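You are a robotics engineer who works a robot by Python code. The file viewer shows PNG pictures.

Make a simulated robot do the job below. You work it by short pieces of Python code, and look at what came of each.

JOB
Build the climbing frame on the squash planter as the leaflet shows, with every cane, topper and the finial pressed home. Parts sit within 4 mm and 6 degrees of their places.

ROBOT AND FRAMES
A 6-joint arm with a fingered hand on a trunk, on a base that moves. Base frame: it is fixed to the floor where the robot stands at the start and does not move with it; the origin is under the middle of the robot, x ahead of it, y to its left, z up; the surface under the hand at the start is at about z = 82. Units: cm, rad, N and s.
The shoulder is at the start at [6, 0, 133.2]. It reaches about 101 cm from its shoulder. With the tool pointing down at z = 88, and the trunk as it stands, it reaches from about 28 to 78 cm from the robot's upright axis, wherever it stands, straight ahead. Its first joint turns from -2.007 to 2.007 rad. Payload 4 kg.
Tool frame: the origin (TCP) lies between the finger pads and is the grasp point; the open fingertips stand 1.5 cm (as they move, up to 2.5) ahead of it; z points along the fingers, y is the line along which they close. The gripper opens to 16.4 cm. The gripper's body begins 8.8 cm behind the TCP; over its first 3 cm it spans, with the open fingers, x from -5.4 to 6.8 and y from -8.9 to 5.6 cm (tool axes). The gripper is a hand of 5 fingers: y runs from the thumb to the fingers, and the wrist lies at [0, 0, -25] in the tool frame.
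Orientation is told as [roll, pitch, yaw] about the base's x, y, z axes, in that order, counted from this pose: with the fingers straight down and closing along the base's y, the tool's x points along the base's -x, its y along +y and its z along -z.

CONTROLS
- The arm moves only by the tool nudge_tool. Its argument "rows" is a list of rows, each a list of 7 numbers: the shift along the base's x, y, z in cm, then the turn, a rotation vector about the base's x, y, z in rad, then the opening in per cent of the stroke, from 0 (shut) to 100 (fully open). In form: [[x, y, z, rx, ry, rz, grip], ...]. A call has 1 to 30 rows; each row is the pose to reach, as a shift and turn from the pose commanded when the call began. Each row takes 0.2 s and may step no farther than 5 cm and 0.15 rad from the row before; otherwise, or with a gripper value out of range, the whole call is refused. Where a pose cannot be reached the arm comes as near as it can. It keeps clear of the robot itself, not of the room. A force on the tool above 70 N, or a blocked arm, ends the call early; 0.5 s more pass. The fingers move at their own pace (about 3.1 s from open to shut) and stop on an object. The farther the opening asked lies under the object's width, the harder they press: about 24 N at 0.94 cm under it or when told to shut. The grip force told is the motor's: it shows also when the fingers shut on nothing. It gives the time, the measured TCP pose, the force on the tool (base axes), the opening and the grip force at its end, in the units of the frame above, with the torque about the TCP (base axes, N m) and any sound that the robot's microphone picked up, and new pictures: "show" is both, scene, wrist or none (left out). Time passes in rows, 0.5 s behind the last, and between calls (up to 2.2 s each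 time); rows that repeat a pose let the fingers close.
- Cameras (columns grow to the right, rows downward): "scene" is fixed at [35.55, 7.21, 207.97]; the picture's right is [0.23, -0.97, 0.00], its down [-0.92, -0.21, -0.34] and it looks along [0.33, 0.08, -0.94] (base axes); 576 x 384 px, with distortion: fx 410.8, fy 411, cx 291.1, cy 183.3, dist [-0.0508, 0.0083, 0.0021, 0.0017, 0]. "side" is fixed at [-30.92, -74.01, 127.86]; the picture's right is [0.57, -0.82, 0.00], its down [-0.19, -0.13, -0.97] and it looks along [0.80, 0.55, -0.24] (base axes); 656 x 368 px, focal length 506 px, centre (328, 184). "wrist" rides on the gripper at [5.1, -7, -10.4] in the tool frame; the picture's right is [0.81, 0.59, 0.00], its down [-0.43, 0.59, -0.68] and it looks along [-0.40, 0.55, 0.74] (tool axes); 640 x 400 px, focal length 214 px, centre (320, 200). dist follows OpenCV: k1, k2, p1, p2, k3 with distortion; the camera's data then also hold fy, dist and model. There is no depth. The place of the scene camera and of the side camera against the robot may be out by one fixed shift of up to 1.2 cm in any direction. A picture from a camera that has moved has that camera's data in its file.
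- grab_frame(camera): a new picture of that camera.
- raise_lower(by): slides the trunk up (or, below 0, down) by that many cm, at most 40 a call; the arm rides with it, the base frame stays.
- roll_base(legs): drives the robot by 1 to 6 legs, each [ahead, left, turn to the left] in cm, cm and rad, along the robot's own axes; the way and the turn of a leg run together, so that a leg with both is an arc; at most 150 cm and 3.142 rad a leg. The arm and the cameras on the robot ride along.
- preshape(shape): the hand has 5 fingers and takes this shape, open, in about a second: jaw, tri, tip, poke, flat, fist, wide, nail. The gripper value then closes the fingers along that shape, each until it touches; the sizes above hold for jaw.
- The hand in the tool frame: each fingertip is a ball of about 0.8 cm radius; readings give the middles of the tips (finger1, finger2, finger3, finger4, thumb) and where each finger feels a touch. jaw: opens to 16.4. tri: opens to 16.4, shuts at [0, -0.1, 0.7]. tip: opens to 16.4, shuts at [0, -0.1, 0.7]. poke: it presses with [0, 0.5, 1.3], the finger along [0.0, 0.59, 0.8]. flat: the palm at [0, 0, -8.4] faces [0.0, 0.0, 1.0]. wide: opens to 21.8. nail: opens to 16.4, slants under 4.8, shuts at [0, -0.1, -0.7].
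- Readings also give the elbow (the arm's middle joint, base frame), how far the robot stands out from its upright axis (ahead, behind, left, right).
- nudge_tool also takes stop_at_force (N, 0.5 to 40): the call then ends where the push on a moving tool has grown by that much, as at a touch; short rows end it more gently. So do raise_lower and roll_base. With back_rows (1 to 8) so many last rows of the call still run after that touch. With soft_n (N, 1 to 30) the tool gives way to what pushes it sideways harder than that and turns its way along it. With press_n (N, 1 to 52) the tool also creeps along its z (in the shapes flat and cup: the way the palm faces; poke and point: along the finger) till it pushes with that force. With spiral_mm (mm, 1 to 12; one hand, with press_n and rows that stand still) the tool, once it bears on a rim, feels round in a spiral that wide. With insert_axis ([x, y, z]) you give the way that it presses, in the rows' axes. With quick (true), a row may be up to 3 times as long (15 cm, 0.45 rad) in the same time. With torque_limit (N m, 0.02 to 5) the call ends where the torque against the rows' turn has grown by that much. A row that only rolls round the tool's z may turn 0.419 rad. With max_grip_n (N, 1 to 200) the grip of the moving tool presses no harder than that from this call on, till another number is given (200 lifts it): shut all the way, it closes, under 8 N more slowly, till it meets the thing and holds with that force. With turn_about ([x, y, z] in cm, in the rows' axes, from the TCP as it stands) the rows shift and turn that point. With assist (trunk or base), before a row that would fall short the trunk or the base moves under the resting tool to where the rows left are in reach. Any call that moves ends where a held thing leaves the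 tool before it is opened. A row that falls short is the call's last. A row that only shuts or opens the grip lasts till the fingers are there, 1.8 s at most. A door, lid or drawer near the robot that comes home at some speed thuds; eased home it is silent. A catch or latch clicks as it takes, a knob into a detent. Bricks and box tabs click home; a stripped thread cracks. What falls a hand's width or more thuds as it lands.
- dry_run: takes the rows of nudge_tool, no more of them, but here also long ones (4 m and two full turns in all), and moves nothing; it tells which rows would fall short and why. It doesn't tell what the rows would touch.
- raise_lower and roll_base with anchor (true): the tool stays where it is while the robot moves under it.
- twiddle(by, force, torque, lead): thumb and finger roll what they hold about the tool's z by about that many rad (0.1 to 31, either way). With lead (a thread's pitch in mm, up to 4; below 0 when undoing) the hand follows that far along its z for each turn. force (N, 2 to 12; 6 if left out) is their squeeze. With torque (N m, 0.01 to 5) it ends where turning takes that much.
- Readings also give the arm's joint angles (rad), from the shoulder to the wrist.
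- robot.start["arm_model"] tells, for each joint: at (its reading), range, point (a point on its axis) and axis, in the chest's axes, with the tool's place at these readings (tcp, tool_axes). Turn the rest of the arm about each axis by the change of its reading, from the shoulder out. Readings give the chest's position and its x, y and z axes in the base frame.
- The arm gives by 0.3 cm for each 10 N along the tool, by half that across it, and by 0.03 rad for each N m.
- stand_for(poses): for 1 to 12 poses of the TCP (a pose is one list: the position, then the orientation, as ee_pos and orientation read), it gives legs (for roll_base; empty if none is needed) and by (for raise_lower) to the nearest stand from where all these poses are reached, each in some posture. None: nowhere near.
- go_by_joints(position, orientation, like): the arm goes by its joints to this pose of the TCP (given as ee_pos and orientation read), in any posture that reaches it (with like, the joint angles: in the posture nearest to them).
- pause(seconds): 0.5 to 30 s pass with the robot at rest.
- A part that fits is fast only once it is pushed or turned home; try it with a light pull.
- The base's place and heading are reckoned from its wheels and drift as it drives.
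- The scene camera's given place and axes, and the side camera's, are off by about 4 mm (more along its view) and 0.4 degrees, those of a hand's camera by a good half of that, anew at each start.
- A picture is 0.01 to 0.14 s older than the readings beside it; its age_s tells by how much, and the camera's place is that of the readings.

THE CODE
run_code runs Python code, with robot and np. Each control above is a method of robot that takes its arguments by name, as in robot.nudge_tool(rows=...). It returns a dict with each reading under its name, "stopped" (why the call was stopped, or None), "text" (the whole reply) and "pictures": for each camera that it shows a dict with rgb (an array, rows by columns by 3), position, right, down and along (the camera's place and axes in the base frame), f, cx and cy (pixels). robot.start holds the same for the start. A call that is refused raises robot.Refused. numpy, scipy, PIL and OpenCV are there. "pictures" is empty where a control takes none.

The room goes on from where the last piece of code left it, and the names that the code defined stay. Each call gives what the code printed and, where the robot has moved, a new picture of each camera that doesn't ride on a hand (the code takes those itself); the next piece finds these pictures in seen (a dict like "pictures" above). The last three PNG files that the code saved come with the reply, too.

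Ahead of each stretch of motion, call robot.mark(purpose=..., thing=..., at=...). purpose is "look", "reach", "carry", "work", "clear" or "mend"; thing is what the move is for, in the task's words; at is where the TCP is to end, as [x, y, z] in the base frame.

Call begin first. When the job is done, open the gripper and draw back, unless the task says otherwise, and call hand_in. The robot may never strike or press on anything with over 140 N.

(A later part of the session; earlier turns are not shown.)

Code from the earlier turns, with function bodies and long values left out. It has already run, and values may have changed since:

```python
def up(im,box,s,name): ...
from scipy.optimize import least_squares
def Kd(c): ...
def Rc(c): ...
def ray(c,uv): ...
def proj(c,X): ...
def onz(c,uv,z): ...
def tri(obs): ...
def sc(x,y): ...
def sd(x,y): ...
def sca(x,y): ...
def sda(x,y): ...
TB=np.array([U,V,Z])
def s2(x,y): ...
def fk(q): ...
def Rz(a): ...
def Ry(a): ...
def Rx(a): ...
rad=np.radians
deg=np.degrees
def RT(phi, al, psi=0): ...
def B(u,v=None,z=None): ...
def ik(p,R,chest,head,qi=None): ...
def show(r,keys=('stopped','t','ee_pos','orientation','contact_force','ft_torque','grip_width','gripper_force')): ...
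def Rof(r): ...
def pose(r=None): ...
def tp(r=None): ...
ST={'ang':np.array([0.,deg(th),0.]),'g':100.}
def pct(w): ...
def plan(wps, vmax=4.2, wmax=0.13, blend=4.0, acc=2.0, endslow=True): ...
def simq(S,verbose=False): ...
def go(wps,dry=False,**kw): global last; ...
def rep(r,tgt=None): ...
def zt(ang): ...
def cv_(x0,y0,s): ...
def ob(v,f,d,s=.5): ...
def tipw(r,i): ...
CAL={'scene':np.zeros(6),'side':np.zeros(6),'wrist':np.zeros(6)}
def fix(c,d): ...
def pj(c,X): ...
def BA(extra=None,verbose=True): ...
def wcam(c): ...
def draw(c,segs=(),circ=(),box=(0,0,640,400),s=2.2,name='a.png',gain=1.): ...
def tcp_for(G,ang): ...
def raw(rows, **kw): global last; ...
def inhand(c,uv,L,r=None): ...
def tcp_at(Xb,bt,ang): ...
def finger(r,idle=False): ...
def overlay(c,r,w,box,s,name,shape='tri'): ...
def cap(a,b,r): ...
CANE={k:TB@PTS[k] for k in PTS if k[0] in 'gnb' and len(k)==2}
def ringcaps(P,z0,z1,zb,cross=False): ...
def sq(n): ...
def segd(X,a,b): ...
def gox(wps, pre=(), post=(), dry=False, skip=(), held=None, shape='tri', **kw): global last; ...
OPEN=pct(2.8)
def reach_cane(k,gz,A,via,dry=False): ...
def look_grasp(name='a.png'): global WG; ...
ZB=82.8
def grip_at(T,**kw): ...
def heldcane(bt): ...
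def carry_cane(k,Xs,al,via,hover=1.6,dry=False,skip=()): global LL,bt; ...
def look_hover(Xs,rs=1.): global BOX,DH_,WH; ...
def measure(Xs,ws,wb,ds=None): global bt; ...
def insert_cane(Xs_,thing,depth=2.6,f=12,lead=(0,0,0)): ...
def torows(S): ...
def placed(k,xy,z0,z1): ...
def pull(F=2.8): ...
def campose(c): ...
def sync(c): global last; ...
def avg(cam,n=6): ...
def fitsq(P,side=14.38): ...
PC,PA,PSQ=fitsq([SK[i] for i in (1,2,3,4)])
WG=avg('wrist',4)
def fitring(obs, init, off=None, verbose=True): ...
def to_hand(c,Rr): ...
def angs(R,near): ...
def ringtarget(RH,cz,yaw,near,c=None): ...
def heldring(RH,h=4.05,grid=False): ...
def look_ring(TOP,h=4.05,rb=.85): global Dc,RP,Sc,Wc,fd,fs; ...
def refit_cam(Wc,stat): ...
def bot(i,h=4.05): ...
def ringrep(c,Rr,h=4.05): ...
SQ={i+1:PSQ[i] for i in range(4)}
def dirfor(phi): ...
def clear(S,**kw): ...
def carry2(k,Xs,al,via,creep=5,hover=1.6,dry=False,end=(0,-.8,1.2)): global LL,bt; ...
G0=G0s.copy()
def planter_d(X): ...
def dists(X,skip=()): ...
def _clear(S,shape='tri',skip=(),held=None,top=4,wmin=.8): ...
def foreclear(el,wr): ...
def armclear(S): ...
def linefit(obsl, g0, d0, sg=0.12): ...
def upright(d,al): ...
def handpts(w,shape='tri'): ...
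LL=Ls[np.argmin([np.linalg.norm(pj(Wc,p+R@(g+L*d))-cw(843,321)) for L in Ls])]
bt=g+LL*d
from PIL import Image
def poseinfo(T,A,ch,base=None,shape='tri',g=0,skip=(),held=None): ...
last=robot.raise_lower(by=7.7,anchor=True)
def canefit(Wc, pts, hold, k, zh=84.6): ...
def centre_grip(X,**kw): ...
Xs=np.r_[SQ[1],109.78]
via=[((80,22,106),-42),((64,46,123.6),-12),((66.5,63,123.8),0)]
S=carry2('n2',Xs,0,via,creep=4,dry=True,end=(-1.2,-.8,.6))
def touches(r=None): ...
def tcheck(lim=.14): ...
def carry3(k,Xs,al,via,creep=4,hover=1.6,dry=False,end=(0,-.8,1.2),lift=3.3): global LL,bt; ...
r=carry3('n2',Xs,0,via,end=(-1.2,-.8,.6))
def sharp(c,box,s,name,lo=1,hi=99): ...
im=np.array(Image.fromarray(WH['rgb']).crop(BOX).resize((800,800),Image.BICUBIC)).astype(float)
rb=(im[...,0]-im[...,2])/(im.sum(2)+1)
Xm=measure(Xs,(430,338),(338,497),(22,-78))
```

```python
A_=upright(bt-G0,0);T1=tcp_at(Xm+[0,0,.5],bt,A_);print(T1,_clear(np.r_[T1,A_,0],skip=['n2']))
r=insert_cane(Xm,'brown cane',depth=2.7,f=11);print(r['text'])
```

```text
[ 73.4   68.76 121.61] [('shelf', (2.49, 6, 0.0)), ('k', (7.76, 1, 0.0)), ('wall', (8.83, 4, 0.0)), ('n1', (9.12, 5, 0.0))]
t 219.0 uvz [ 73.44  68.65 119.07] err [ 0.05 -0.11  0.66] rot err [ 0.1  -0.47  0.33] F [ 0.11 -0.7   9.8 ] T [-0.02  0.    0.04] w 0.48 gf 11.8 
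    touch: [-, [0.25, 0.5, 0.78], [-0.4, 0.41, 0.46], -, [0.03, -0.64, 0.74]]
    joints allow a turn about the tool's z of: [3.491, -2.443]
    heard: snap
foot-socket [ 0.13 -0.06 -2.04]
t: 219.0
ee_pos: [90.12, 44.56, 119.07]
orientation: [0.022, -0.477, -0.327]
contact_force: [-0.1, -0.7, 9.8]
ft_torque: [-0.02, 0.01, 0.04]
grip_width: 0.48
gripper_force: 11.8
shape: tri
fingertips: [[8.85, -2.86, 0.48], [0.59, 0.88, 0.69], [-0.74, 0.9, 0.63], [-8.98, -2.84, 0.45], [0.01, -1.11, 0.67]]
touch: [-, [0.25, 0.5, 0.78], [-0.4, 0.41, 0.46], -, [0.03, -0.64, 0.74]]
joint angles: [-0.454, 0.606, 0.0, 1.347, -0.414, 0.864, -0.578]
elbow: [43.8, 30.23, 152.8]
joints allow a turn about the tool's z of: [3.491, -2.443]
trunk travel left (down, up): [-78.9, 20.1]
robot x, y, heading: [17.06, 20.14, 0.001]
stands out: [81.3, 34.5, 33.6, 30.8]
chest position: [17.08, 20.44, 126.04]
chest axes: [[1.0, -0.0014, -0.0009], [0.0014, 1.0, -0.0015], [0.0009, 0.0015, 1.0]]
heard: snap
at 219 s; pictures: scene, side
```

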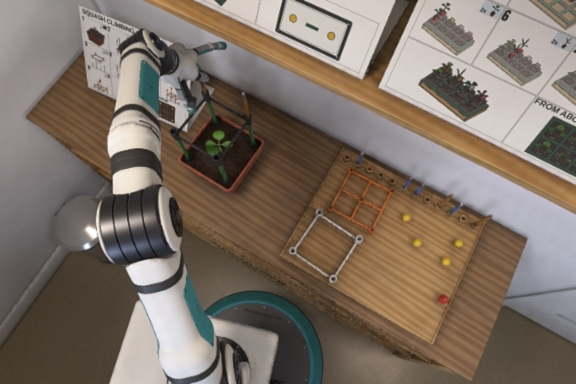

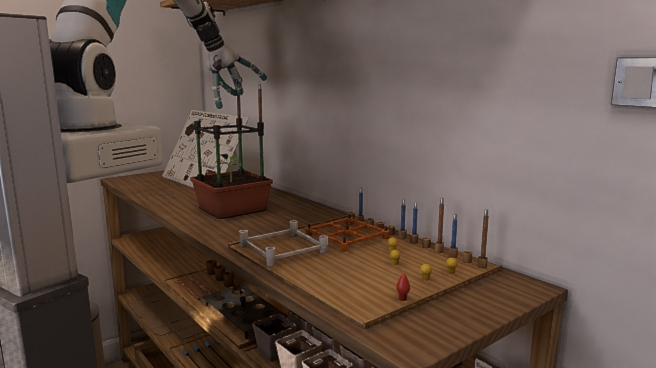

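```python
placed('n2',Xm,107.75,121.15)
print(ST,tp())
A=(32,-47,0);k='n3';CANE['n3'][:2]=[86.6,-5.35]
T=tcp_for([*CANE[k][:2],93.5],A);p=tp()
def wps_reach(T,A,back,via,app=(0,0,1.)):
    p=tp()
    return [(p+back,None,OPEN,2.5)]+via+[(T-4.5*zt(A)+app,A,OPEN),(T,A,OPEN,1.5)]
wps=wps_reach(T,A,np.array([-3.5,0,3.3]),[((65,58,124.5),(29,-6,0),OPEN),((66,40,122),(30,-20,0),OPEN),((79,4,104),A,OPEN)])
S=gox(wps,pre=[OPEN],dry=True,blend=3);print(S.round(1))
```

```text
{'ang': array([26.93,  0.  , -1.94]), 'g': np.float64(0.0)} [ 73.44  68.65 119.07]
rows 27 maxdq 0.13 lim [1.32 0.37 0.48 2.03 0.51 2.42] j6 [0.4  0.91] clear [('n2', (0.32, 3, 0.3)), ('n3', (0.48, 3, 23.3)), ('wall', (1.41, 3, 25.0)), ('b4', (1.67, 5, 25.0)), ('forearm-shelf', (5.0, 0, 0))]
[[ 72.2  68.7 120.2  26.9   0.   -1.9  17.1]
 [ 70.3  68.3 121.9  27.   -0.2  -1.9  17.1]
 [ 68.4  65.3 123.   27.6  -1.9  -1.3  17.1]
 [ 66.7  61.7 123.8  28.3  -3.9  -0.7  17.1]
 [ 65.4  57.9 124.3  28.9  -6.2  -0.1  17.1]
 [ 65.2  53.9 123.9  29.2  -9.2   0.   17.1]
 [ 65.4  49.9 123.4  29.4 -12.3   0.   17.1]
 [ 65.7  45.9 122.8  29.7 -15.4   0.   17.1]
 [ 65.9  41.9 122.2  29.9 -18.5   0.   17.1]
 [ 66.7  38.1 121.   30.1 -21.4   0.   17.1]
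 [ 67.9  34.6 119.3  30.3 -24.    0.   17.1]
 [ 69.2  31.2 117.6  30.5 -26.6   0.   17.1]
 [ 70.4  27.7 115.9  30.7 -29.2   0.   17.1]
 [ 71.7  24.2 114.1  30.9 -31.8   0.   17.1]
 [ 72.9  20.8 112.4  31.1 -34.4   0.   17.1]
 [ 74.2  17.3 110.7  31.3 -37.    0.   17.1]
 [ 75.4  13.9 108.9  31.5 -39.6   0.   17.1]
 [ 76.7  10.4 107.2  31.6 -42.2   0.   17.1]
 [ 77.9   7.  105.5  31.8 -44.8   0.   17.1]
 [ 79.4   3.7 103.7  32.  -46.7   0.   17.1]
 [ 81.5   0.8 101.8  32.  -47.    0.   17.1]
 [ 83.7  -2.   99.8  32.  -47.    0.   17.1]
 [ 85.   -3.6  97.9  32.  -47.    0.   17.1]
 [ 85.6  -4.2  96.4  32.  -47.    0.   17.1]
 [ 86.   -4.7  95.1  32.  -47.    0.   17.1]
 [ 86.3  -5.1  94.1  32.  -47.    0.   17.1]]
at 219 s; pictures: none, as the robot has not moved
```

```python
robot.mark(purpose='reach',thing='brown cane',at=list(B(T)))
gox(wps,pre=[OPEN],blend=3);look_grasp()
```

```text
rows 27 maxdq 0.13 lim [1.32 0.37 0.48 2.03 0.51 2.42] j6 [0.4  0.91] clear [('n2', (0.32, 3, 0.3)), ('n3', (0.48, 3, 23.3)), ('wall', (1.41, 3, 25.0)), ('b4', (1.67, 5, 25.0)), ('forearm-shelf', (5.0, 0, 0))]
t 227.6 uvz [86.35 -5.03 93.93] err [ 0.    0.04 -0.16] rot err [ 0.33  0.43 -0.1 ] F [-1.23  0.26 -1.  ] T [-0.01 -0.02 -0.04] w 2.91 gf 0.1 
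    joints allow a turn about the tool's z of: [3.491, -2.443]
at 228 s; pictures: scene, side, a.png
```

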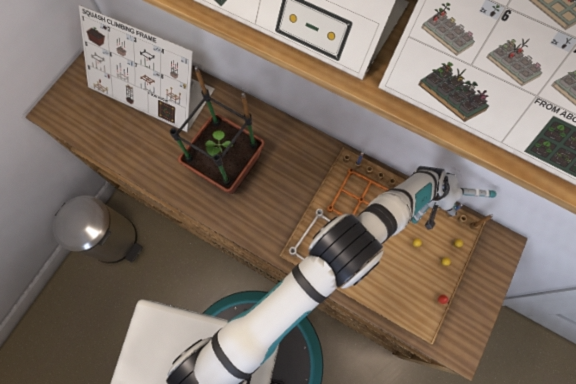

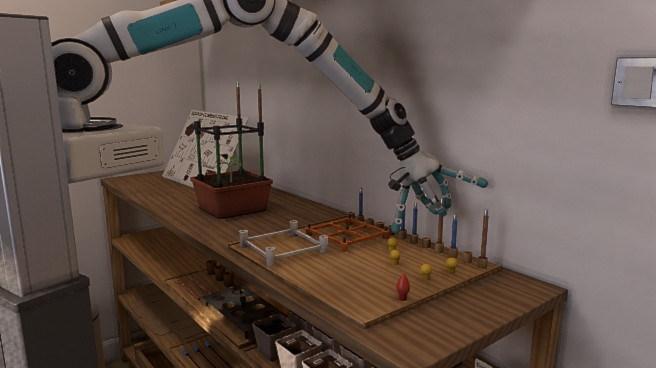

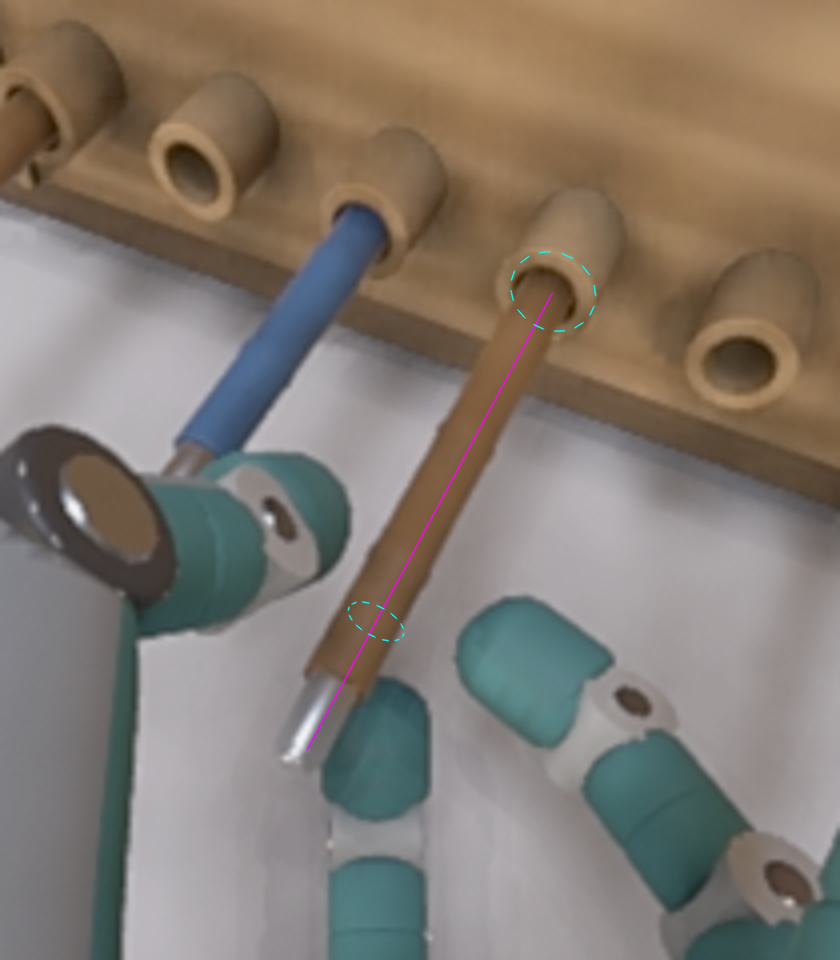

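```python
Wc=wcam(WG);cw=cv_(230,30,4);p,R=pose()
for nm,px in(('g3',(743,365)),('g4',(192,172)),('b4',(365,228))):
    print(nm,TB@onz(Wc,cw(*px),84.6),CANE[nm][:2])
x=canefit(Wc,[cw(339,683),cw(400,567),cw(468,438),cw(296,752)],cw(546,294),'n3');print(x)
X=B(x[0]+x[2],x[1]+x[3],(p+R@G0)[2]);print('cane in tool',R.T@(X-p),'shift',TB@(X-p-R@G0))
if np.linalg.norm(X-p-R@G0)<.4:
    centre_grip(X);print(tcheck())
```

```text
g3 [86.69 -1.22 84.6 ] [86.51 -1.11]
g4 [ 86.62 -13.82  84.6 ] [ 86.4  -13.47]
b4 [86.54 -9.57 84.6 ] [86.45 -9.34]
res [-2.1 -0.8  0.5  2.1  0.3  0.2 -0.  -0. ]
[86.63 -5.42 -0.   -0.  ]
cane in tool [-0.11 -0.07  0.69] shift [ 0.07 -0.11  0.  ]
t 229.8 uvz [86.45 -5.19 93.93]  rot err [ 0.33  0.43 -0.1 ] F [0.9  0.48 0.  ] T [ 0.04 -0.02 -0.01] w 0.92 gf 12.1 
    mean force: [-0.04, 0.11, 0.19]
    touch: [-, [0.34, 0.59, 0.74], [-0.28, 0.46, 0.44], -, [0.03, -0.55, 0.56]]
    joints allow a turn about the tool's z of: [3.491, -2.443]
touch mean x 0.03 thumb 0.03
True
at 230 s; pictures: scene, side
```

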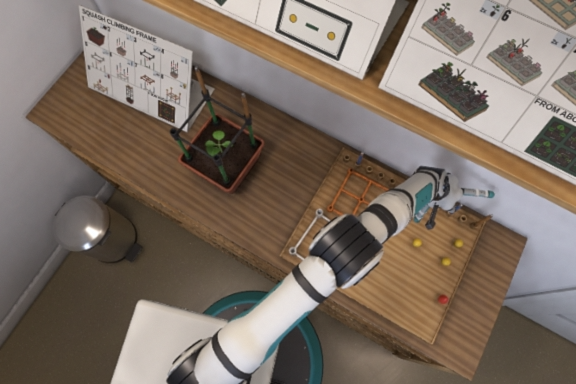

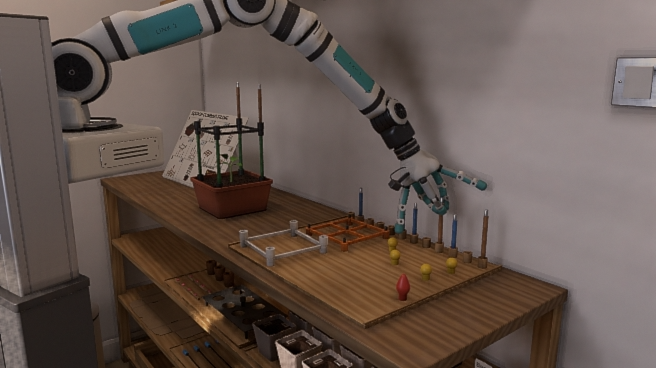

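```python
Xs=np.r_[SQ[4]+[-.15,-.03],109.78]
via=[((80,3,106),-42),((62,44,123.6),-8)]
S=carry3('n3',Xs,10,via,creep=5,dry=True,end=(0,-3,1.0))
cl=clear(S[3:],skip=['n3'],held=heldcane(bt));print(cl)
if min(c[1][0] for c in cl)>.8:
    r=carry3('n3',Xs,10,via,creep=5,end=(0,-3,1.0))
    if r: look_hover(Xs)
```

```text
rows 25 maxdq 0.13 lim [1.32 0.27 0.42 2.16 0.6  2.37] j6 [0.38 0.82] clear [('k', (0.95, 9, 24.0)), ('board', (1.57, 9, 0.0)), ('b4', (1.69, 9, 0.0)), ('wall', (1.75, 4, 0.0)), ('forearm-shelf', (9.82, 0, 0))]
[('k', (0.95, 9, 21.0)), ('g3', (3.8, 9, 21.0)), ('b3', (4.17, 9, 0.3)), ('g4', (5.14, 9, 15.7)), ('forearm-shelf', (9.82, 0, 0))]
t 230.9 uvz [86.45 -5.23 97.2 ]  rot err [ 0.35  0.39 -0.07] F [ 0.07  0.12 -0.3 ] T [-0.    0.01  0.02] w 0.92 gf 8.5 
    touch: [-, [0.48, 0.51, 0.69], [-0.16, 0.55, 0.4], -, [0.06, -0.5, 0.57]]
    joints allow a turn about the tool's z of: [3.491, -2.443]
touch mean x 0.16 thumb 0.06
at 231 s; pictures: scene, side
```

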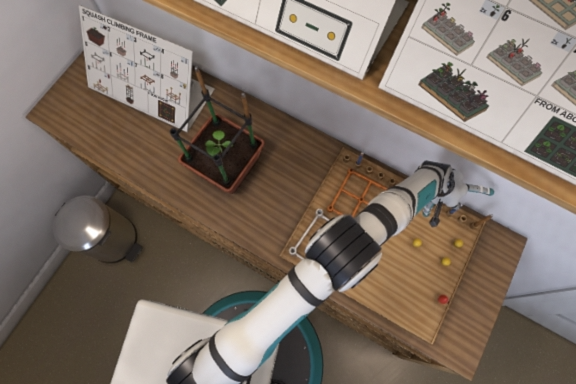

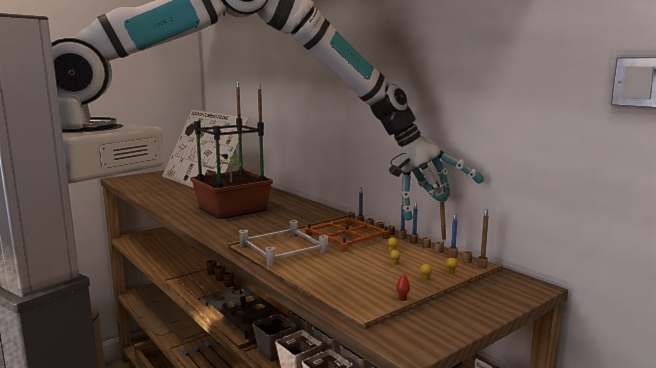

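```python
print(last['fingertips'])
WG2=avg('wrist',4);p,R=pose()
draw(wcam(WG2),segs=[(p+R@G0,p+R@bt)],circ=[(p+R@bt,.5)],box=(230,30,440,270),s=4,name='a.png',gain=1.4)
Dd=fix(avg('side',6),CAL['side']);c=pj(Dd,p).round().astype(int)
draw(Dd,segs=[(p+R@G0,p+R@bt)],box=(c[0]-35,c[1]-25,c[0]+35,c[1]+60),s=10,name='b.png',gain=1.5)
last=robot.pause(seconds=.5);rep(last);print(last['fingertips'])
```

```text
[[8.99, -2.87, 0.55], [0.69, 1.01, 0.59], [-0.64, 0.8, 0.57], [-8.96, -2.99, 0.5], [0.01, -1.02, 0.56]]
t 231.4 uvz [86.45 -5.23 97.17]  rot err [ 0.33  0.43 -0.1 ] F [0.4  0.75 0.1 ] T [ 0.   -0.01  0.01] w 0.92 gf 8.2 
    mean force: [0.15, -0.18, -0.09]
    touch: [-, [0.58, 0.54, 0.76], [-0.1, 0.54, 0.36], -, [0.06, -0.43, 0.61]]
[[8.91, -2.91, 0.5], [0.77, 0.91, 0.63], [-0.64, 0.8, 0.57], [-8.85, -2.9, 0.49], [0.01, -1.02, 0.56]]
at 231 s; pictures: scene, side, a.png, b.png
```

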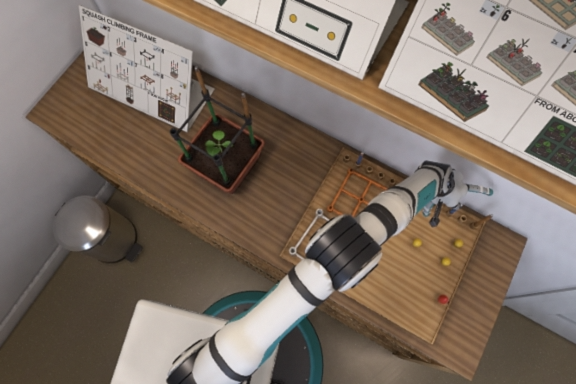

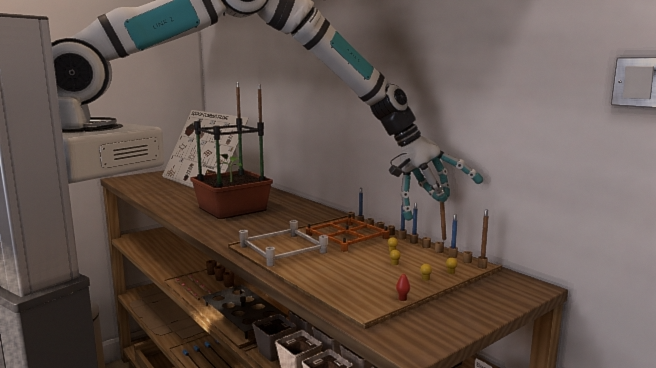

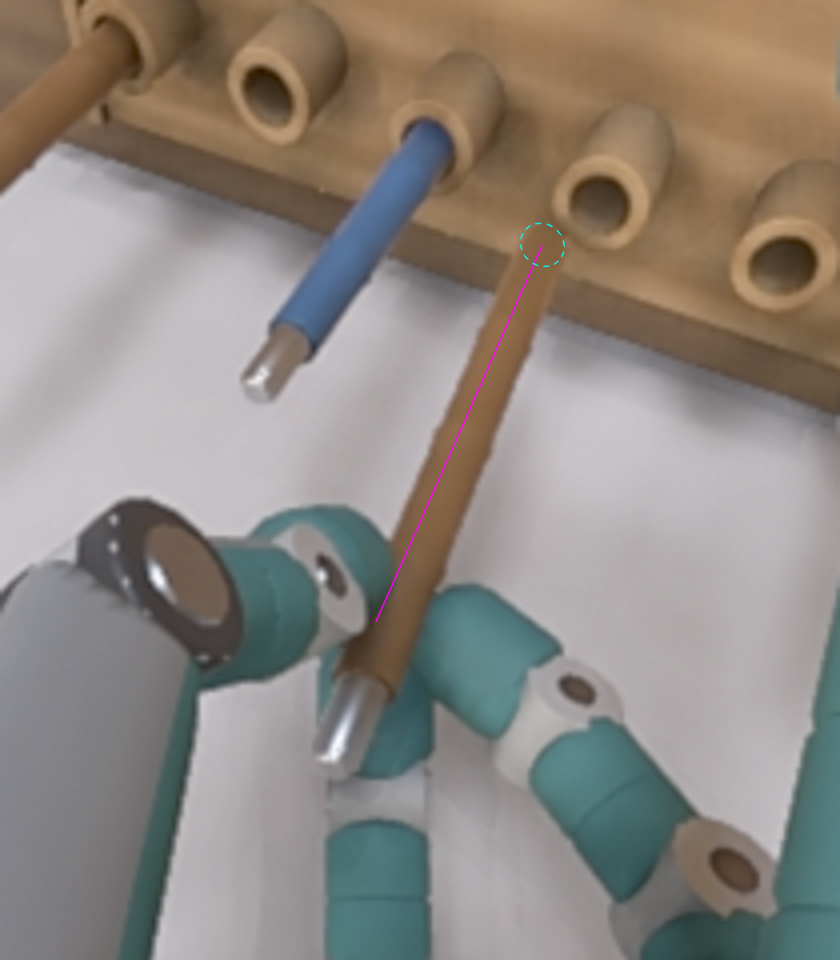

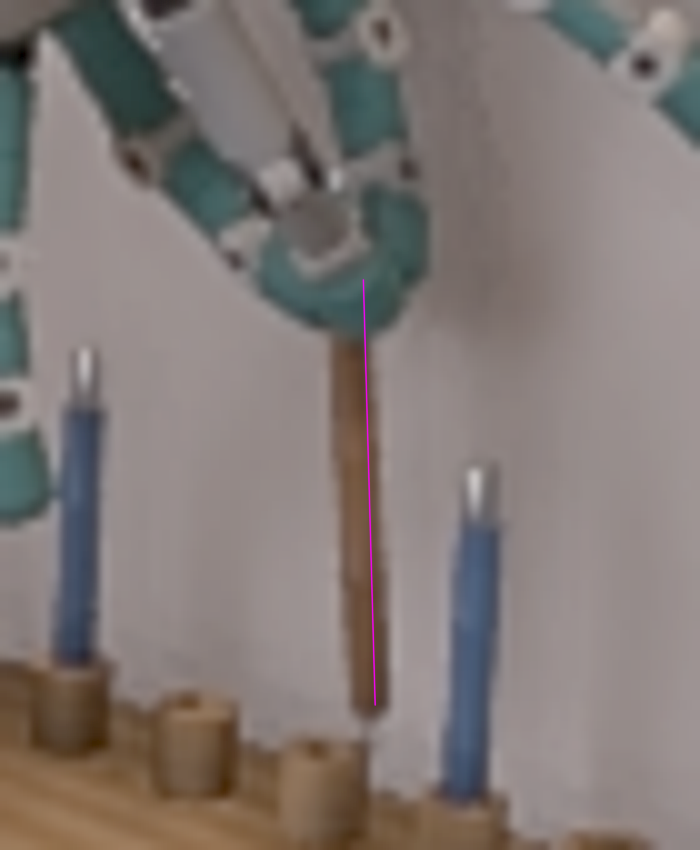

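```python
WG3=avg('wrist',6)
box=(290,70,400,240)
def crop(c,box,s,gain=1.4):
    im=np.array(Image.fromarray(c['rgb']).crop(box).resize((int((box[2]-box[0])*s),int((box[3]-box[1])*s)),Image.BICUBIC))
    return (255*(im/255.)**(1/gain)).astype(np.uint8)
a=crop(WG2,box,5);b=crop(WG3,box,5)
d=np.clip(128+3*(b.astype(int)-a.astype(int)),0,255).astype(np.uint8)
Image.fromarray(np.hstack([a,b,d])).save('a.png')
```

```text
at 231 s; pictures: a.png
```

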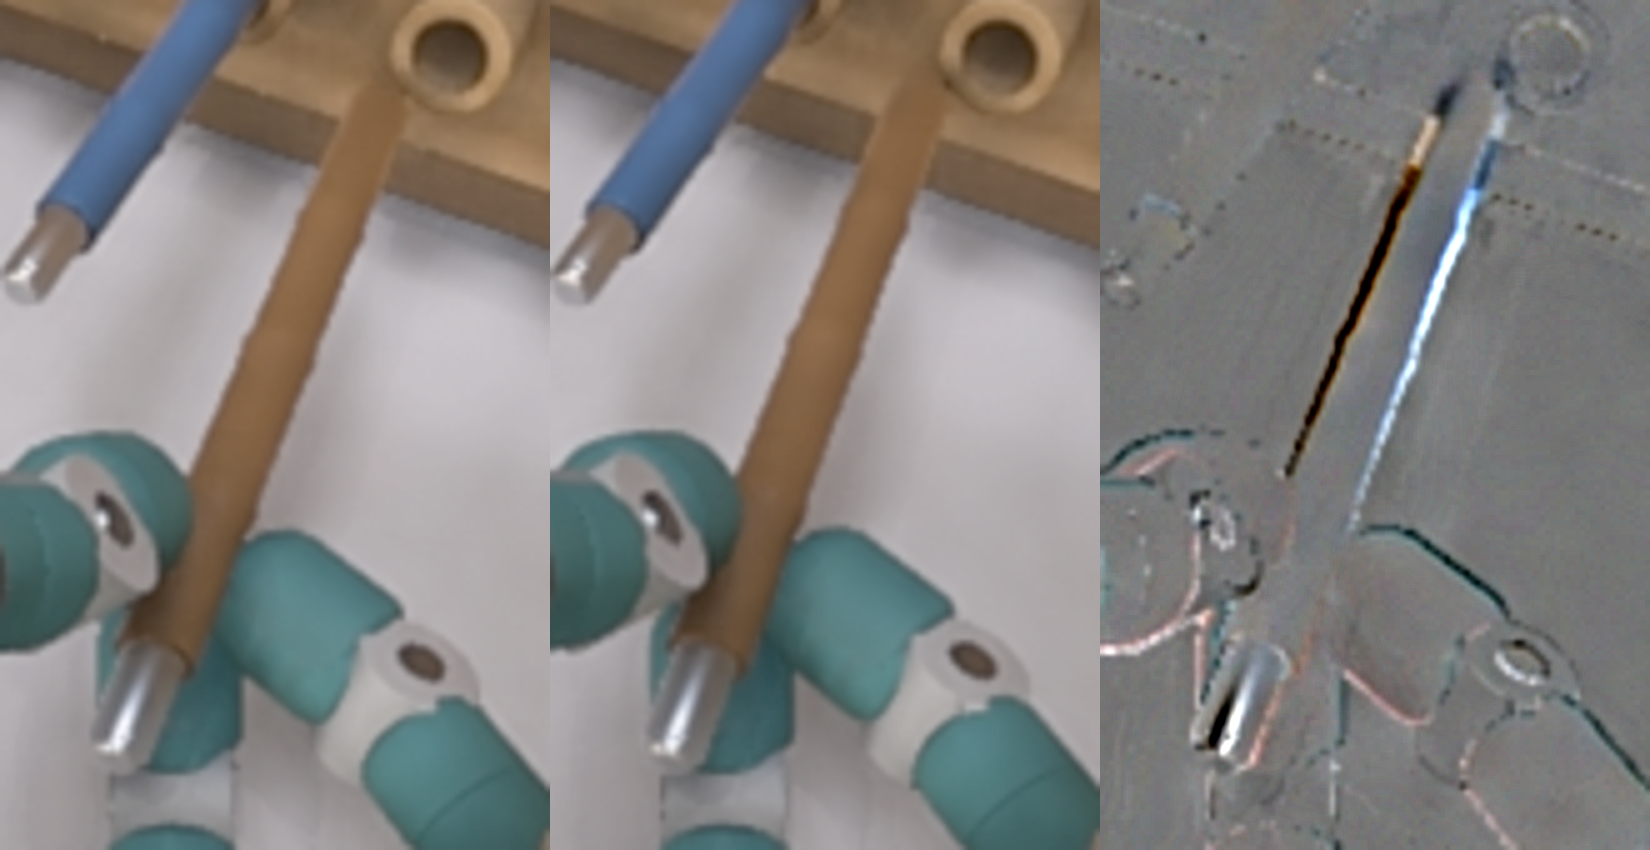

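```python
robot.mark(purpose='carry',thing='brown cane',at=list(B(tcp_at(Xs+[0,0,1.6],bt,(27,10,-2)))))
raw([[0,0,0,0]]*3,max_grip_n=6);print(last['fingertips'])
WG4=avg('wrist',6)
a=crop(WG3,box,5);b=crop(WG4,box,5)
d=np.clip(128+3*(b.astype(int)-a.astype(int)),0,255).astype(np.uint8)
Image.fromarray(np.hstack([a,b,d])).save('a.png')
```

```text
t 232.5 uvz [86.45 -5.23 97.17]  rot err [ 0.33  0.43 -0.1 ] F [ 0.22 -0.04  0.  ] T [ 0.03 -0.03 -0.01] w 0.76 gf 5.2 
    mean force: [-0.03, -0.29, -0.27]
    touch: [-, [0.57, 0.49, 0.74], [-0.17, 0.48, 0.36], -, [0.09, -0.53, 0.6]]
    joints allow a turn about the tool's z of: [3.491, -2.443]
[[9.22, -2.99, 0.33], [0.77, 0.91, 0.63], [-0.59, 0.89, 0.58], [-9.2, -3.01, 0.22], [-0.05, -1.09, 0.7]]
at 232 s; pictures: scene, side, a.png
```

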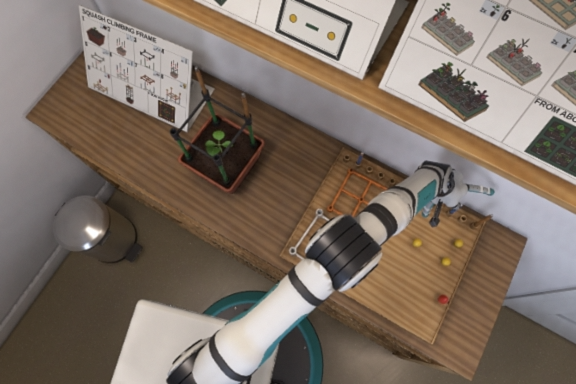

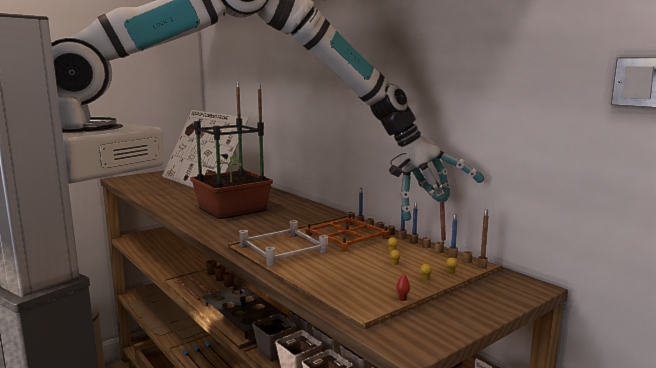

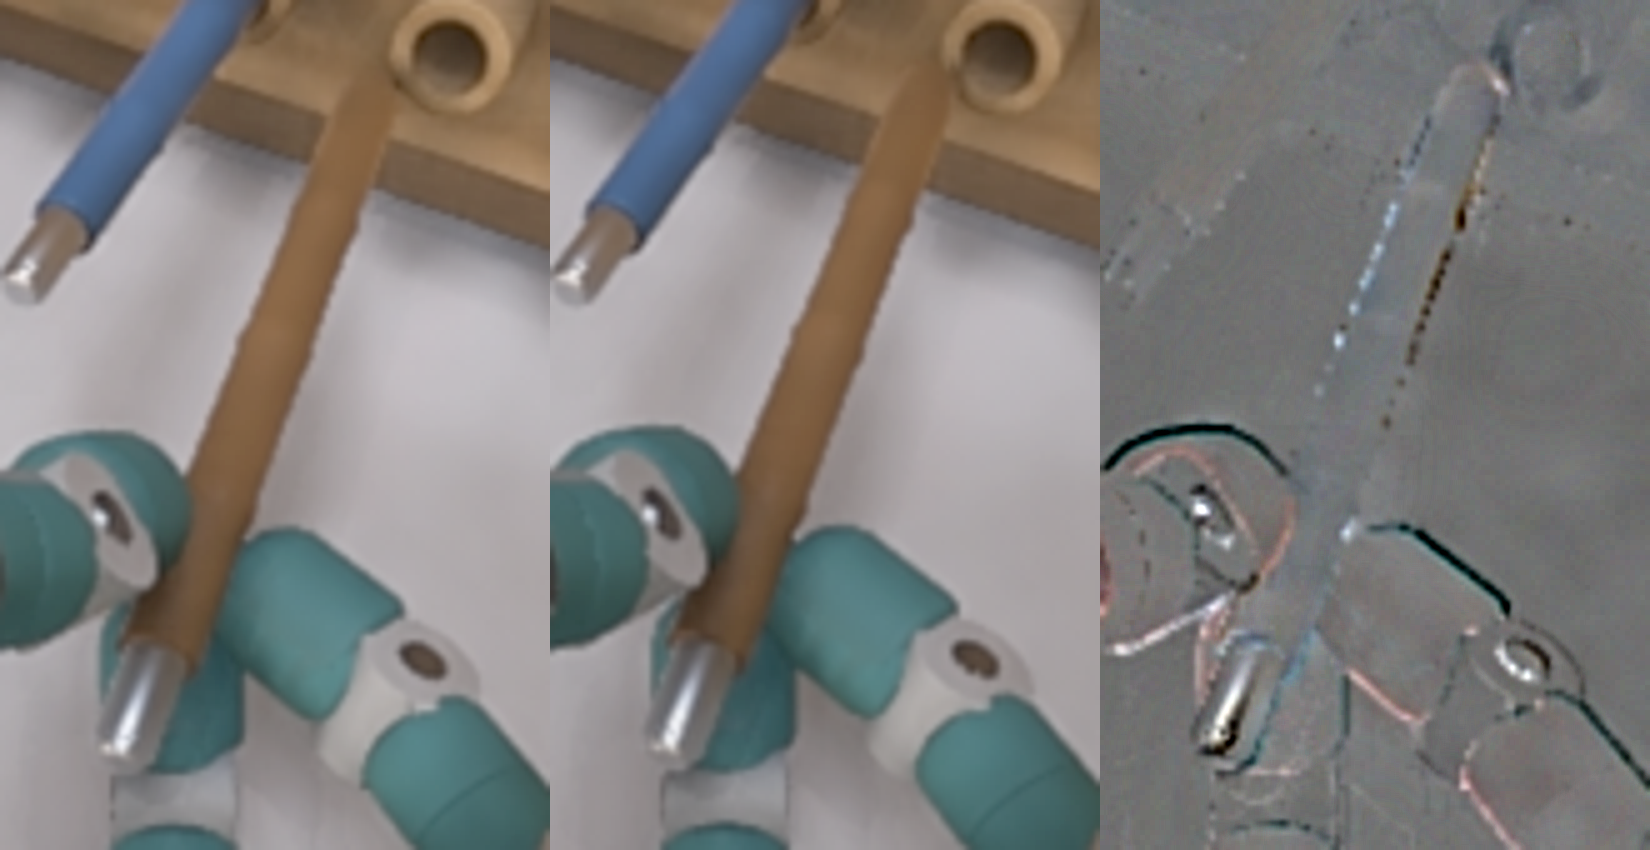

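```python
G00=G0.copy()
cw=cv_(290,70,5);Wc=wcam(WG4);p,R=pose()
def line_xy(Wc,pts,y0=0.0,dy=-.02,z0=.62):
    p,R=pose()
    def un(x): 
        d=np.array([np.sin(x[1]),dy,np.cos(x[1])]);return np.array([x[0],y0,z0]),d/np.linalg.norm(d)
    def f(x):
        g,d=un(x);a=pj(Wc,p+R@g);b=pj(Wc,p+R@(g+8*d));t=(b-a)/np.linalg.norm(b-a)
        return [t[0]*(q[1]-a[1])-t[1]*(q[0]-a[0]) for q in pts]
    s=least_squares(f,[0,.5]);print('res',np.round(s.fun,1),'x',s.x[0].round(2),'ang',deg(s.x[1]).round(1));return un(s.x)
g,d=line_xy(Wc,[cw(372,90),cw(281,345),cw(220,510),cw(157,650),cw(122,745)])
G0=g;bt=G0+LL*d;A=upright(d,10);print(A,LL)
T=tcp_at(Xs+[0,0,1.7],bt,A)
wps=[((81,2,106),(31,-42,0),0),((62,44,123.8),(A[0],-8,A[2]),0),(T+[0,-3,1.],A,0),(T,A,0,1.3)]
robot.mark(purpose='carry',thing='brown cane',at=list(B(T)))
S=gox(wps,blend=3,held=heldcane(bt),skip=['n3'],dry=True,acc=1.3)
gox(wps,blend=3,held=heldcane(bt),skip=['n3'],acc=1.3);look_hover(Xs)
```

```text
res [-0.7  0.6  1.1 -0.6 -0.4] x 0.31 ang 24.0
(np.float64(23.97961628811664), 10, np.float64(-2.820168491194312)) 10.601654533616866
rows 25 maxdq 0.11 lim [1.32 0.29 0.45 2.22 0.55 2.29] j6 [0.41 0.87] clear [('k', (1.05, 9, 24.0)), ('wall', (2.23, 4, 0.0)), ('b4', (2.71, 9, 0.0)), ('g3', (3.9, 9, 24.0)), ('forearm-shelf', (8.58, 0, 0))]
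rows 25 maxdq 0.11 lim [1.32 0.29 0.45 2.22 0.55 2.29] j6 [0.41 0.87] clear [('k', (1.05, 9, 24.0)), ('wall', (2.23, 4, 0.0)), ('b4', (2.71, 9, 0.0)), ('g3', (3.9, 9, 24.0)), ('forearm-shelf', (8.58, 0, 0))]
t 238.6 uvz [ 59.38  69.26 122.83] err [ 0.02 -0.09  0.05] rot err [-0.01 -0.11 -0.06] F [ 0.14 -0.48  0.3 ] T [-0.03  0.   -0.01] w 0.73 gf 6.3 
    touch: [-, [0.54, 0.43, 0.66], [-0.21, 0.51, 0.37], -, [0.1, -0.51, 0.59]]
    joints allow a turn about the tool's z of: [3.491, -2.269]
pred bottom px [384.38 453.94] socket px [426.68 359.2 ]
at 239 s; pictures: scene, side, a.png, b.png
```

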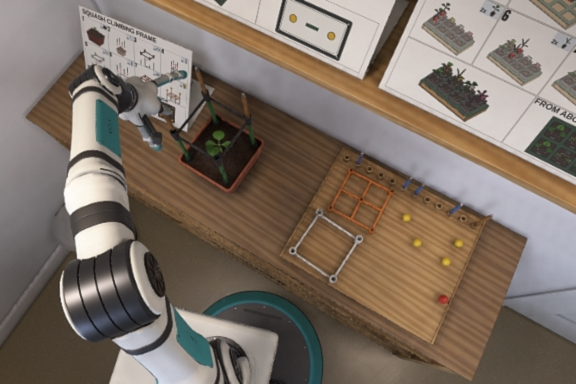

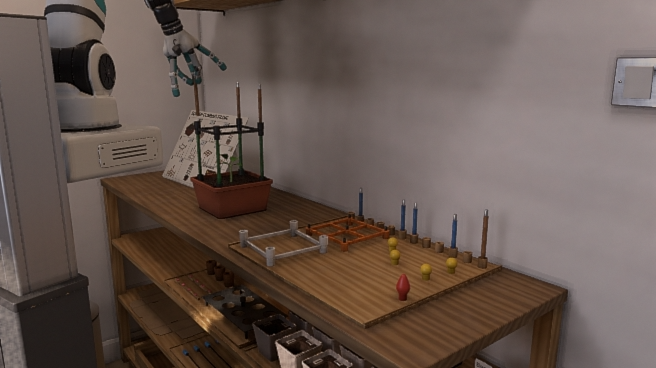

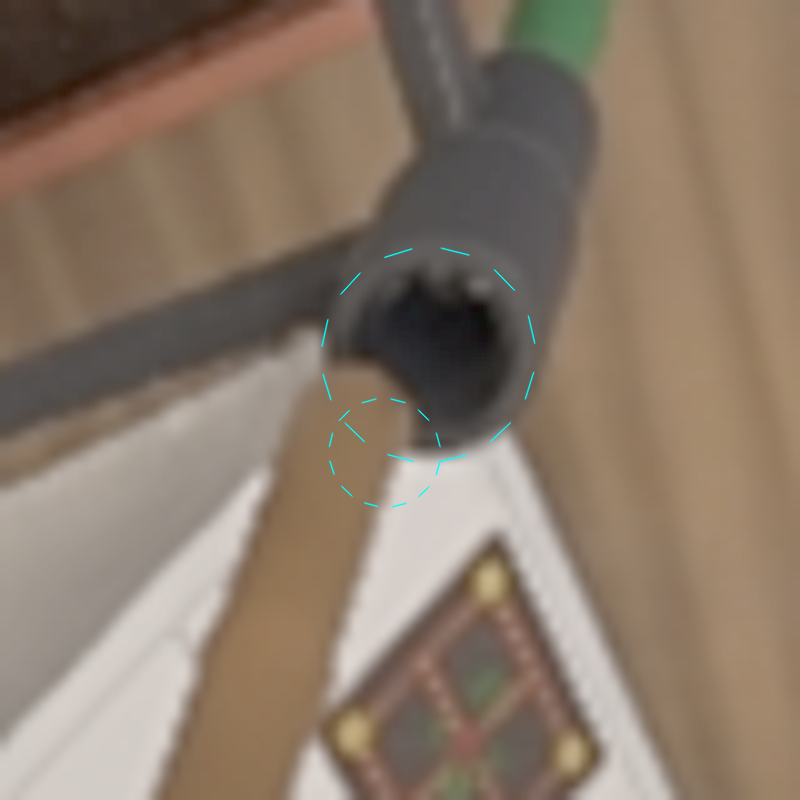

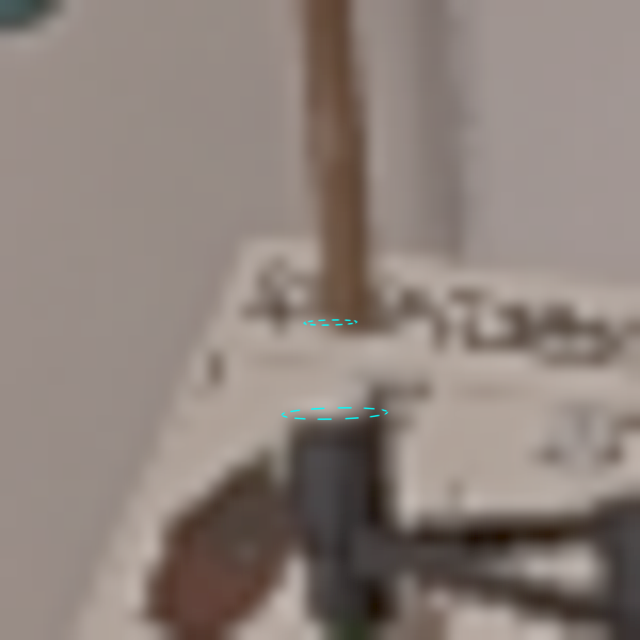

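```python
Xm=measure(Xs,(428,355),(353,413),(13,-95))
def insert2(Xs_,thing,d1=.9,depth=2.75,f=11,grip=12):
    A=upright(bt-G0,ST['ang'][1])
    T1=tcp_at(Xs_+[0,0,.5],bt,A);T2=tcp_at(Xs_+[0,0,-d1],bt,A);T3=tcp_at(Xs_+[0,0,-depth],bt,A)
    robot.mark(purpose='work',thing=thing,at=list(B(T3+[0,0,depth-2.0])))
    r=go([(T1,A,0,.5),(T2,A,0,.5)],blend=.3,stop_at_force=4);ST['ang']=np.array(A)
    e=TB@(pose()[0]+pose()[1]@bt)-Xs_;print('foot-socket',e)
    if e[2]>-.5: return None
    dz=-depth-e[2];n=int(np.ceil(-dz/.5))
    r=raw([[0,0,0,0]]+[[0,0,dz*(i+1)/n,0] for i in range(n)],max_grip_n=grip,stop_at_force=f)
    print('foot-socket',TB@(pose()[0]+pose()[1]@bt)-Xs_);return r
r=insert2(Xm,'brown cane')
```

```text
socket [ 59.3   69.33 109.78] foot-socket [ 0.12 -0.55  1.83] L 10.55 res [-0.29  0.01 -0.34 -0.23  0.38] upright [23.95 10.   -9.41]
t 241.1 uvz [ 59.41  69.25 120.1 ] err [ 0.07 -0.03 -0.02] rot err [0.36 0.01 0.  ] F [-0.2  -0.37  0.  ] T [0.03 0.02 0.01] w 0.85 gf 5.8 
    touch: [-, [0.55, 0.54, 0.75], [-0.26, 0.58, 0.45], -, [0.1, -0.49, 0.62]]
    joints allow a turn about the tool's z of: [3.491, -2.443]
foot-socket [ 0.05  0.04 -0.92]
t 242.9 uvz [ 59.33  69.43 119.19]  rot err [ 0.53 -0.34  0.17] F [-1.34 -0.4   3.6 ] T [-0.03  0.04 -0.02] w 0.71 gf 12.2 STOP:stopped in row 5: the force on the tool changed by as much as was asked; the commanded pose now lies on the row's line, as far along as the tool got
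    touch: [-, [0.63, 0.48, 0.61], [-0.06, 0.54, 0.49], -, [0.16, -0.45, 0.59]]
    joints allow a turn about the tool's z of: [3.316, -2.443]
    heard: snap
    stopped in row 5: the force on the tool changed by as much as was asked; the commanded pose now lies on the row's line, as far along as the tool got
foot-socket [ 0.02  0.26 -1.83]
at 243 s; pictures: scene, side
```

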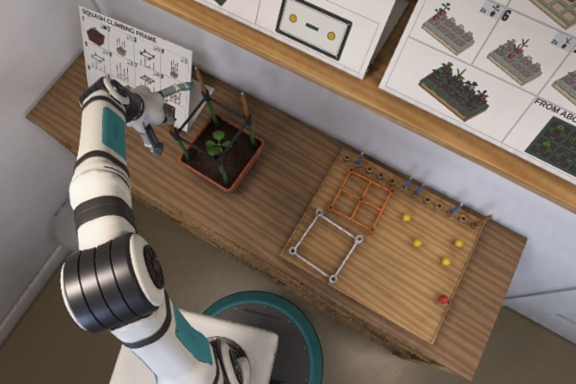

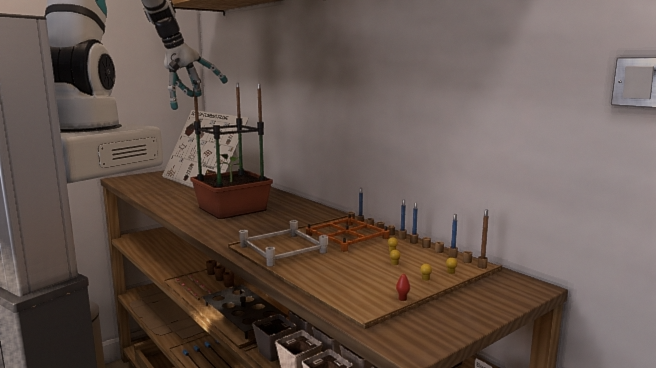

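```python
G0=G00.copy();placed('n3',Xm,107.75,121.15)
A=(32,-47,0);k='n4';CANE['n4'][:2]=[86.55,-17.7]
T=tcp_for([*CANE[k][:2],93.6],A)
wps=wps_reach(T,A,-4.5*zt(ST['ang'])+[0,0,.3],[((59,52,124),(26,-4,-3),OPEN),((65,32,120),(28,-22,0),OPEN),((79,-8,104),A,OPEN)])
S=gox(wps,pre=[OPEN],dry=True,blend=3);cl=clear(S,skip=['n3','n4']);print(cl,len(S))
if min(c[1][0] for c in cl)>1 and len(S)<30:
    robot.mark(purpose='reach',thing='brown cane',at=list(B(T)))
    gox(wps,pre=[OPEN],blend=3);look_grasp()
    Dd=fix(avg('side',8),CAL['side']);c=pj(Dd,B(*PC,115)).round().astype(int)
    draw(Dd,circ=[(B(*q,121.15),.4) for q in PSQ]+[(B(*q,109.78),1) for q in PSQ],box=(c[0]-48,c[1]-35,c[0]+48,c[1]+35),s=12,name='b.png',gain=1.5)
```

```text
rows 29 maxdq 0.17 lim [1.15 0.28 0.4  2.24 0.55 2.03] j6 [0.35 0.86] clear [('n3', (0.49, 3, 0.3)), ('n4', (0.61, 5, 26.3)), ('wall', (1.46, 3, 27.0)), ('b4', (1.94, 2, 27.0)), ('forearm-shelf', (10.31, 0, 0))]
[('wall', (1.46, 3, 27.0)), ('b4', (1.94, 2, 27.0)), ('y3', (3.24, 1, 27.0)), ('y4', (5.05, 1, 27.0)), ('forearm-shelf', (10.31, 0, 0))] 28
rows 29 maxdq 0.17 lim [1.15 0.28 0.4  2.24 0.55 2.03] j6 [0.35 0.86] clear [('n3', (0.49, 3, 0.3)), ('n4', (0.61, 5, 26.3)), ('wall', (1.46, 3, 27.0)), ('b4', (1.94, 2, 27.0)), ('forearm-shelf', (10.31, 0, 0))]
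t 250.3 uvz [ 86.26 -17.85  94.19] err [-0.03 -0.43 -0.  ] rot err [-0.01  0.48 -0.34] F [-0.25 -0.91 -0.1 ] T [0.   0.02 0.  ] w 2.85 gf 0.0 
    joints allow a turn about the tool's z of: [3.84, -1.92]
at 250 s; pictures: scene, side, a.png, b.png
```

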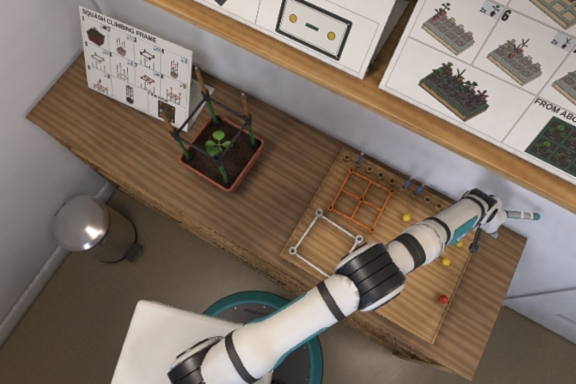

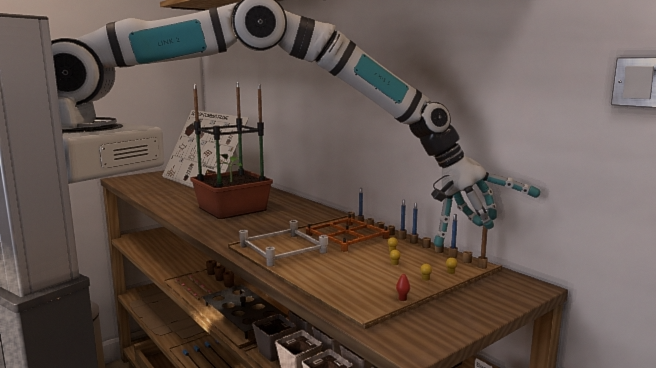

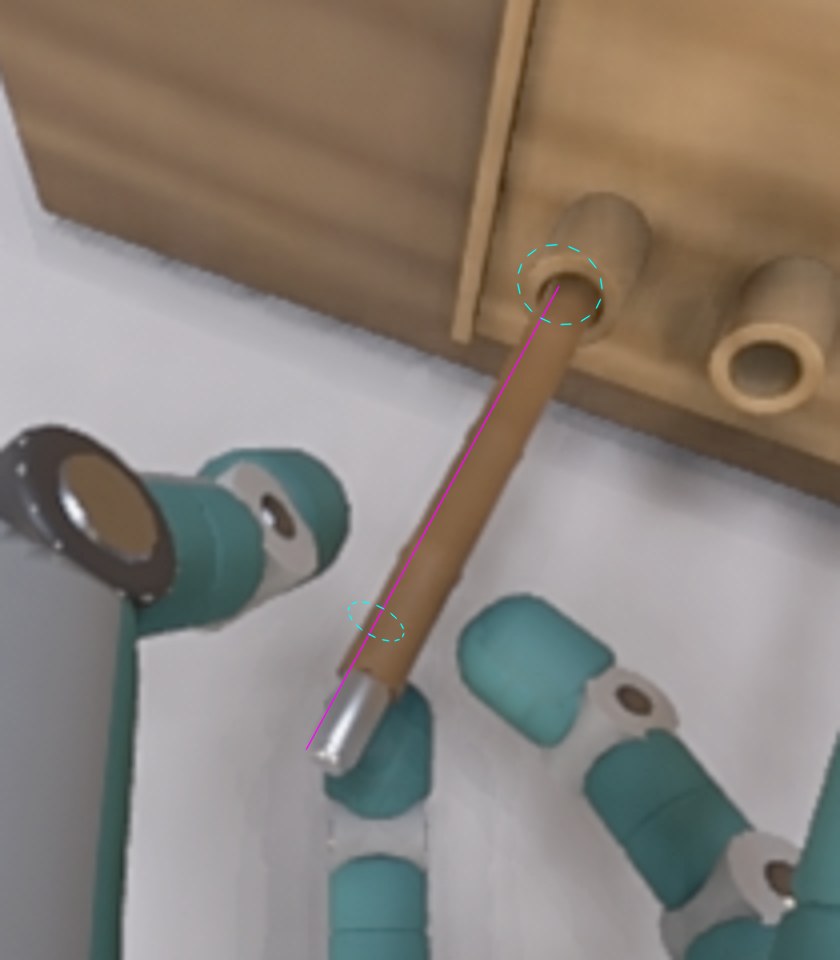

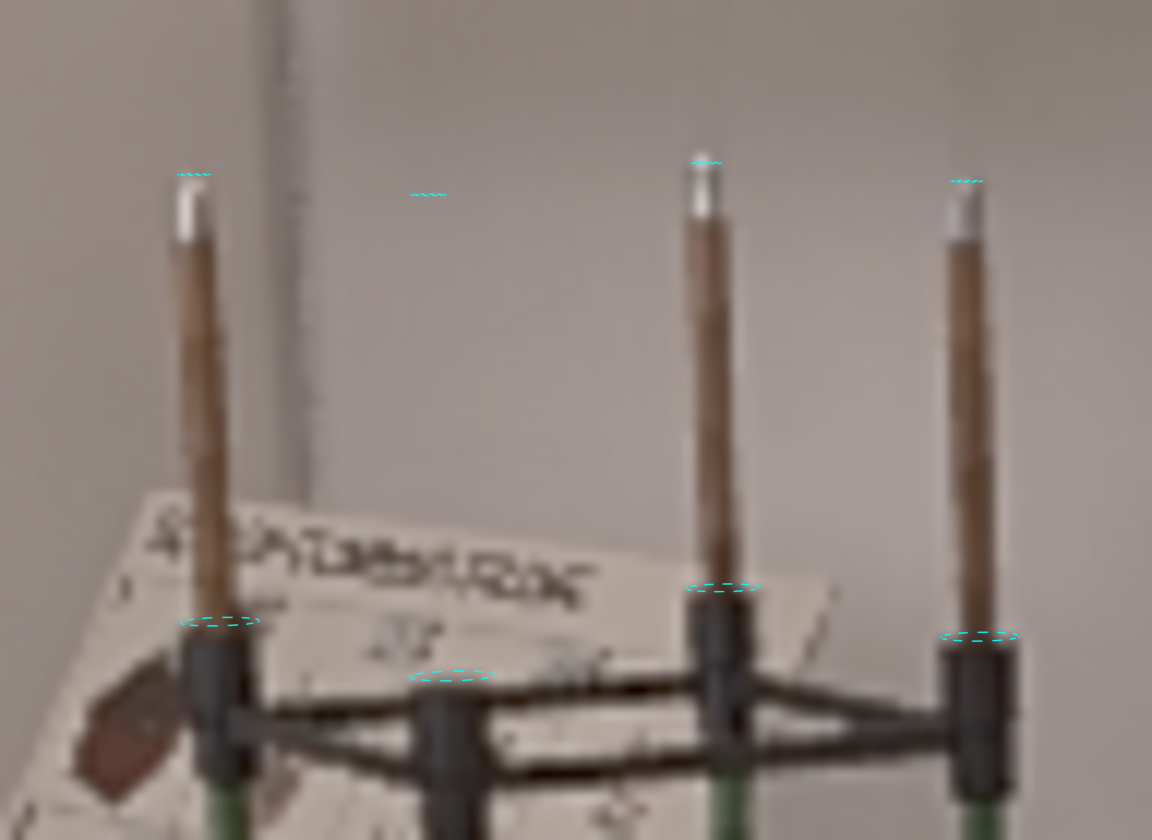

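```python
Wc=wcam(WG);cw=cv_(230,30,4);p,R=pose()
print(TB@onz(Wc,cw(767,368),84.6))
x=canefit(Wc,[cw(371,683),cw(431,567),cw(496,445),cw(329,755)],cw(571,299),'n4');print(x)
X=B(x[0]+x[2],x[1]+x[3],(p+R@G0)[2]);print('cane in tool',R.T@(X-p),'shift',TB@(X-p-R@G0))
az=np.array([np.cos(rad(-47)),np.sin(rad(-47)),0])
X=X-B(*(.05*az))
if np.linalg.norm(X-p-R@G0)<.6:
    centre_grip(X,max_grip_n=7);print(tcheck());print(last['fingertips'])
```

```text
[ 86.65 -13.63  84.6 ]
res [-1.4 -0.3 -0.5  1.5  0.8  0.4 -0.  -0. ]
[ 86.62 -17.79  -0.    -0.  ]
cane in tool [0.1  0.33 0.56] shift [0.2  0.34 0.  ]
t 253.5 uvz [ 86.39 -17.1   94.28]  rot err [-0.01  0.48 -0.34] F [-0.42 -0.34  0.2 ] T [-0.02  0.    0.  ] w 0.87 gf 6.9 
    mean force: [0.12, 0.04, 0.05]
    touch: [-, [0.43, 0.63, 0.65], [-0.22, 0.48, 0.42], -, [-0.01, -0.53, 0.63]]
    joints allow a turn about the tool's z of: [3.84, -2.094]
touch mean x 0.1 thumb -0.01
True
[[9.18, -3.04, 0.4], [0.68, 0.97, 0.55], [-0.72, 0.92, 0.55], [-9.08, -2.94, 0.37], [-0.03, -1.14, 0.57]]
at 253 s; pictures: scene, side
```

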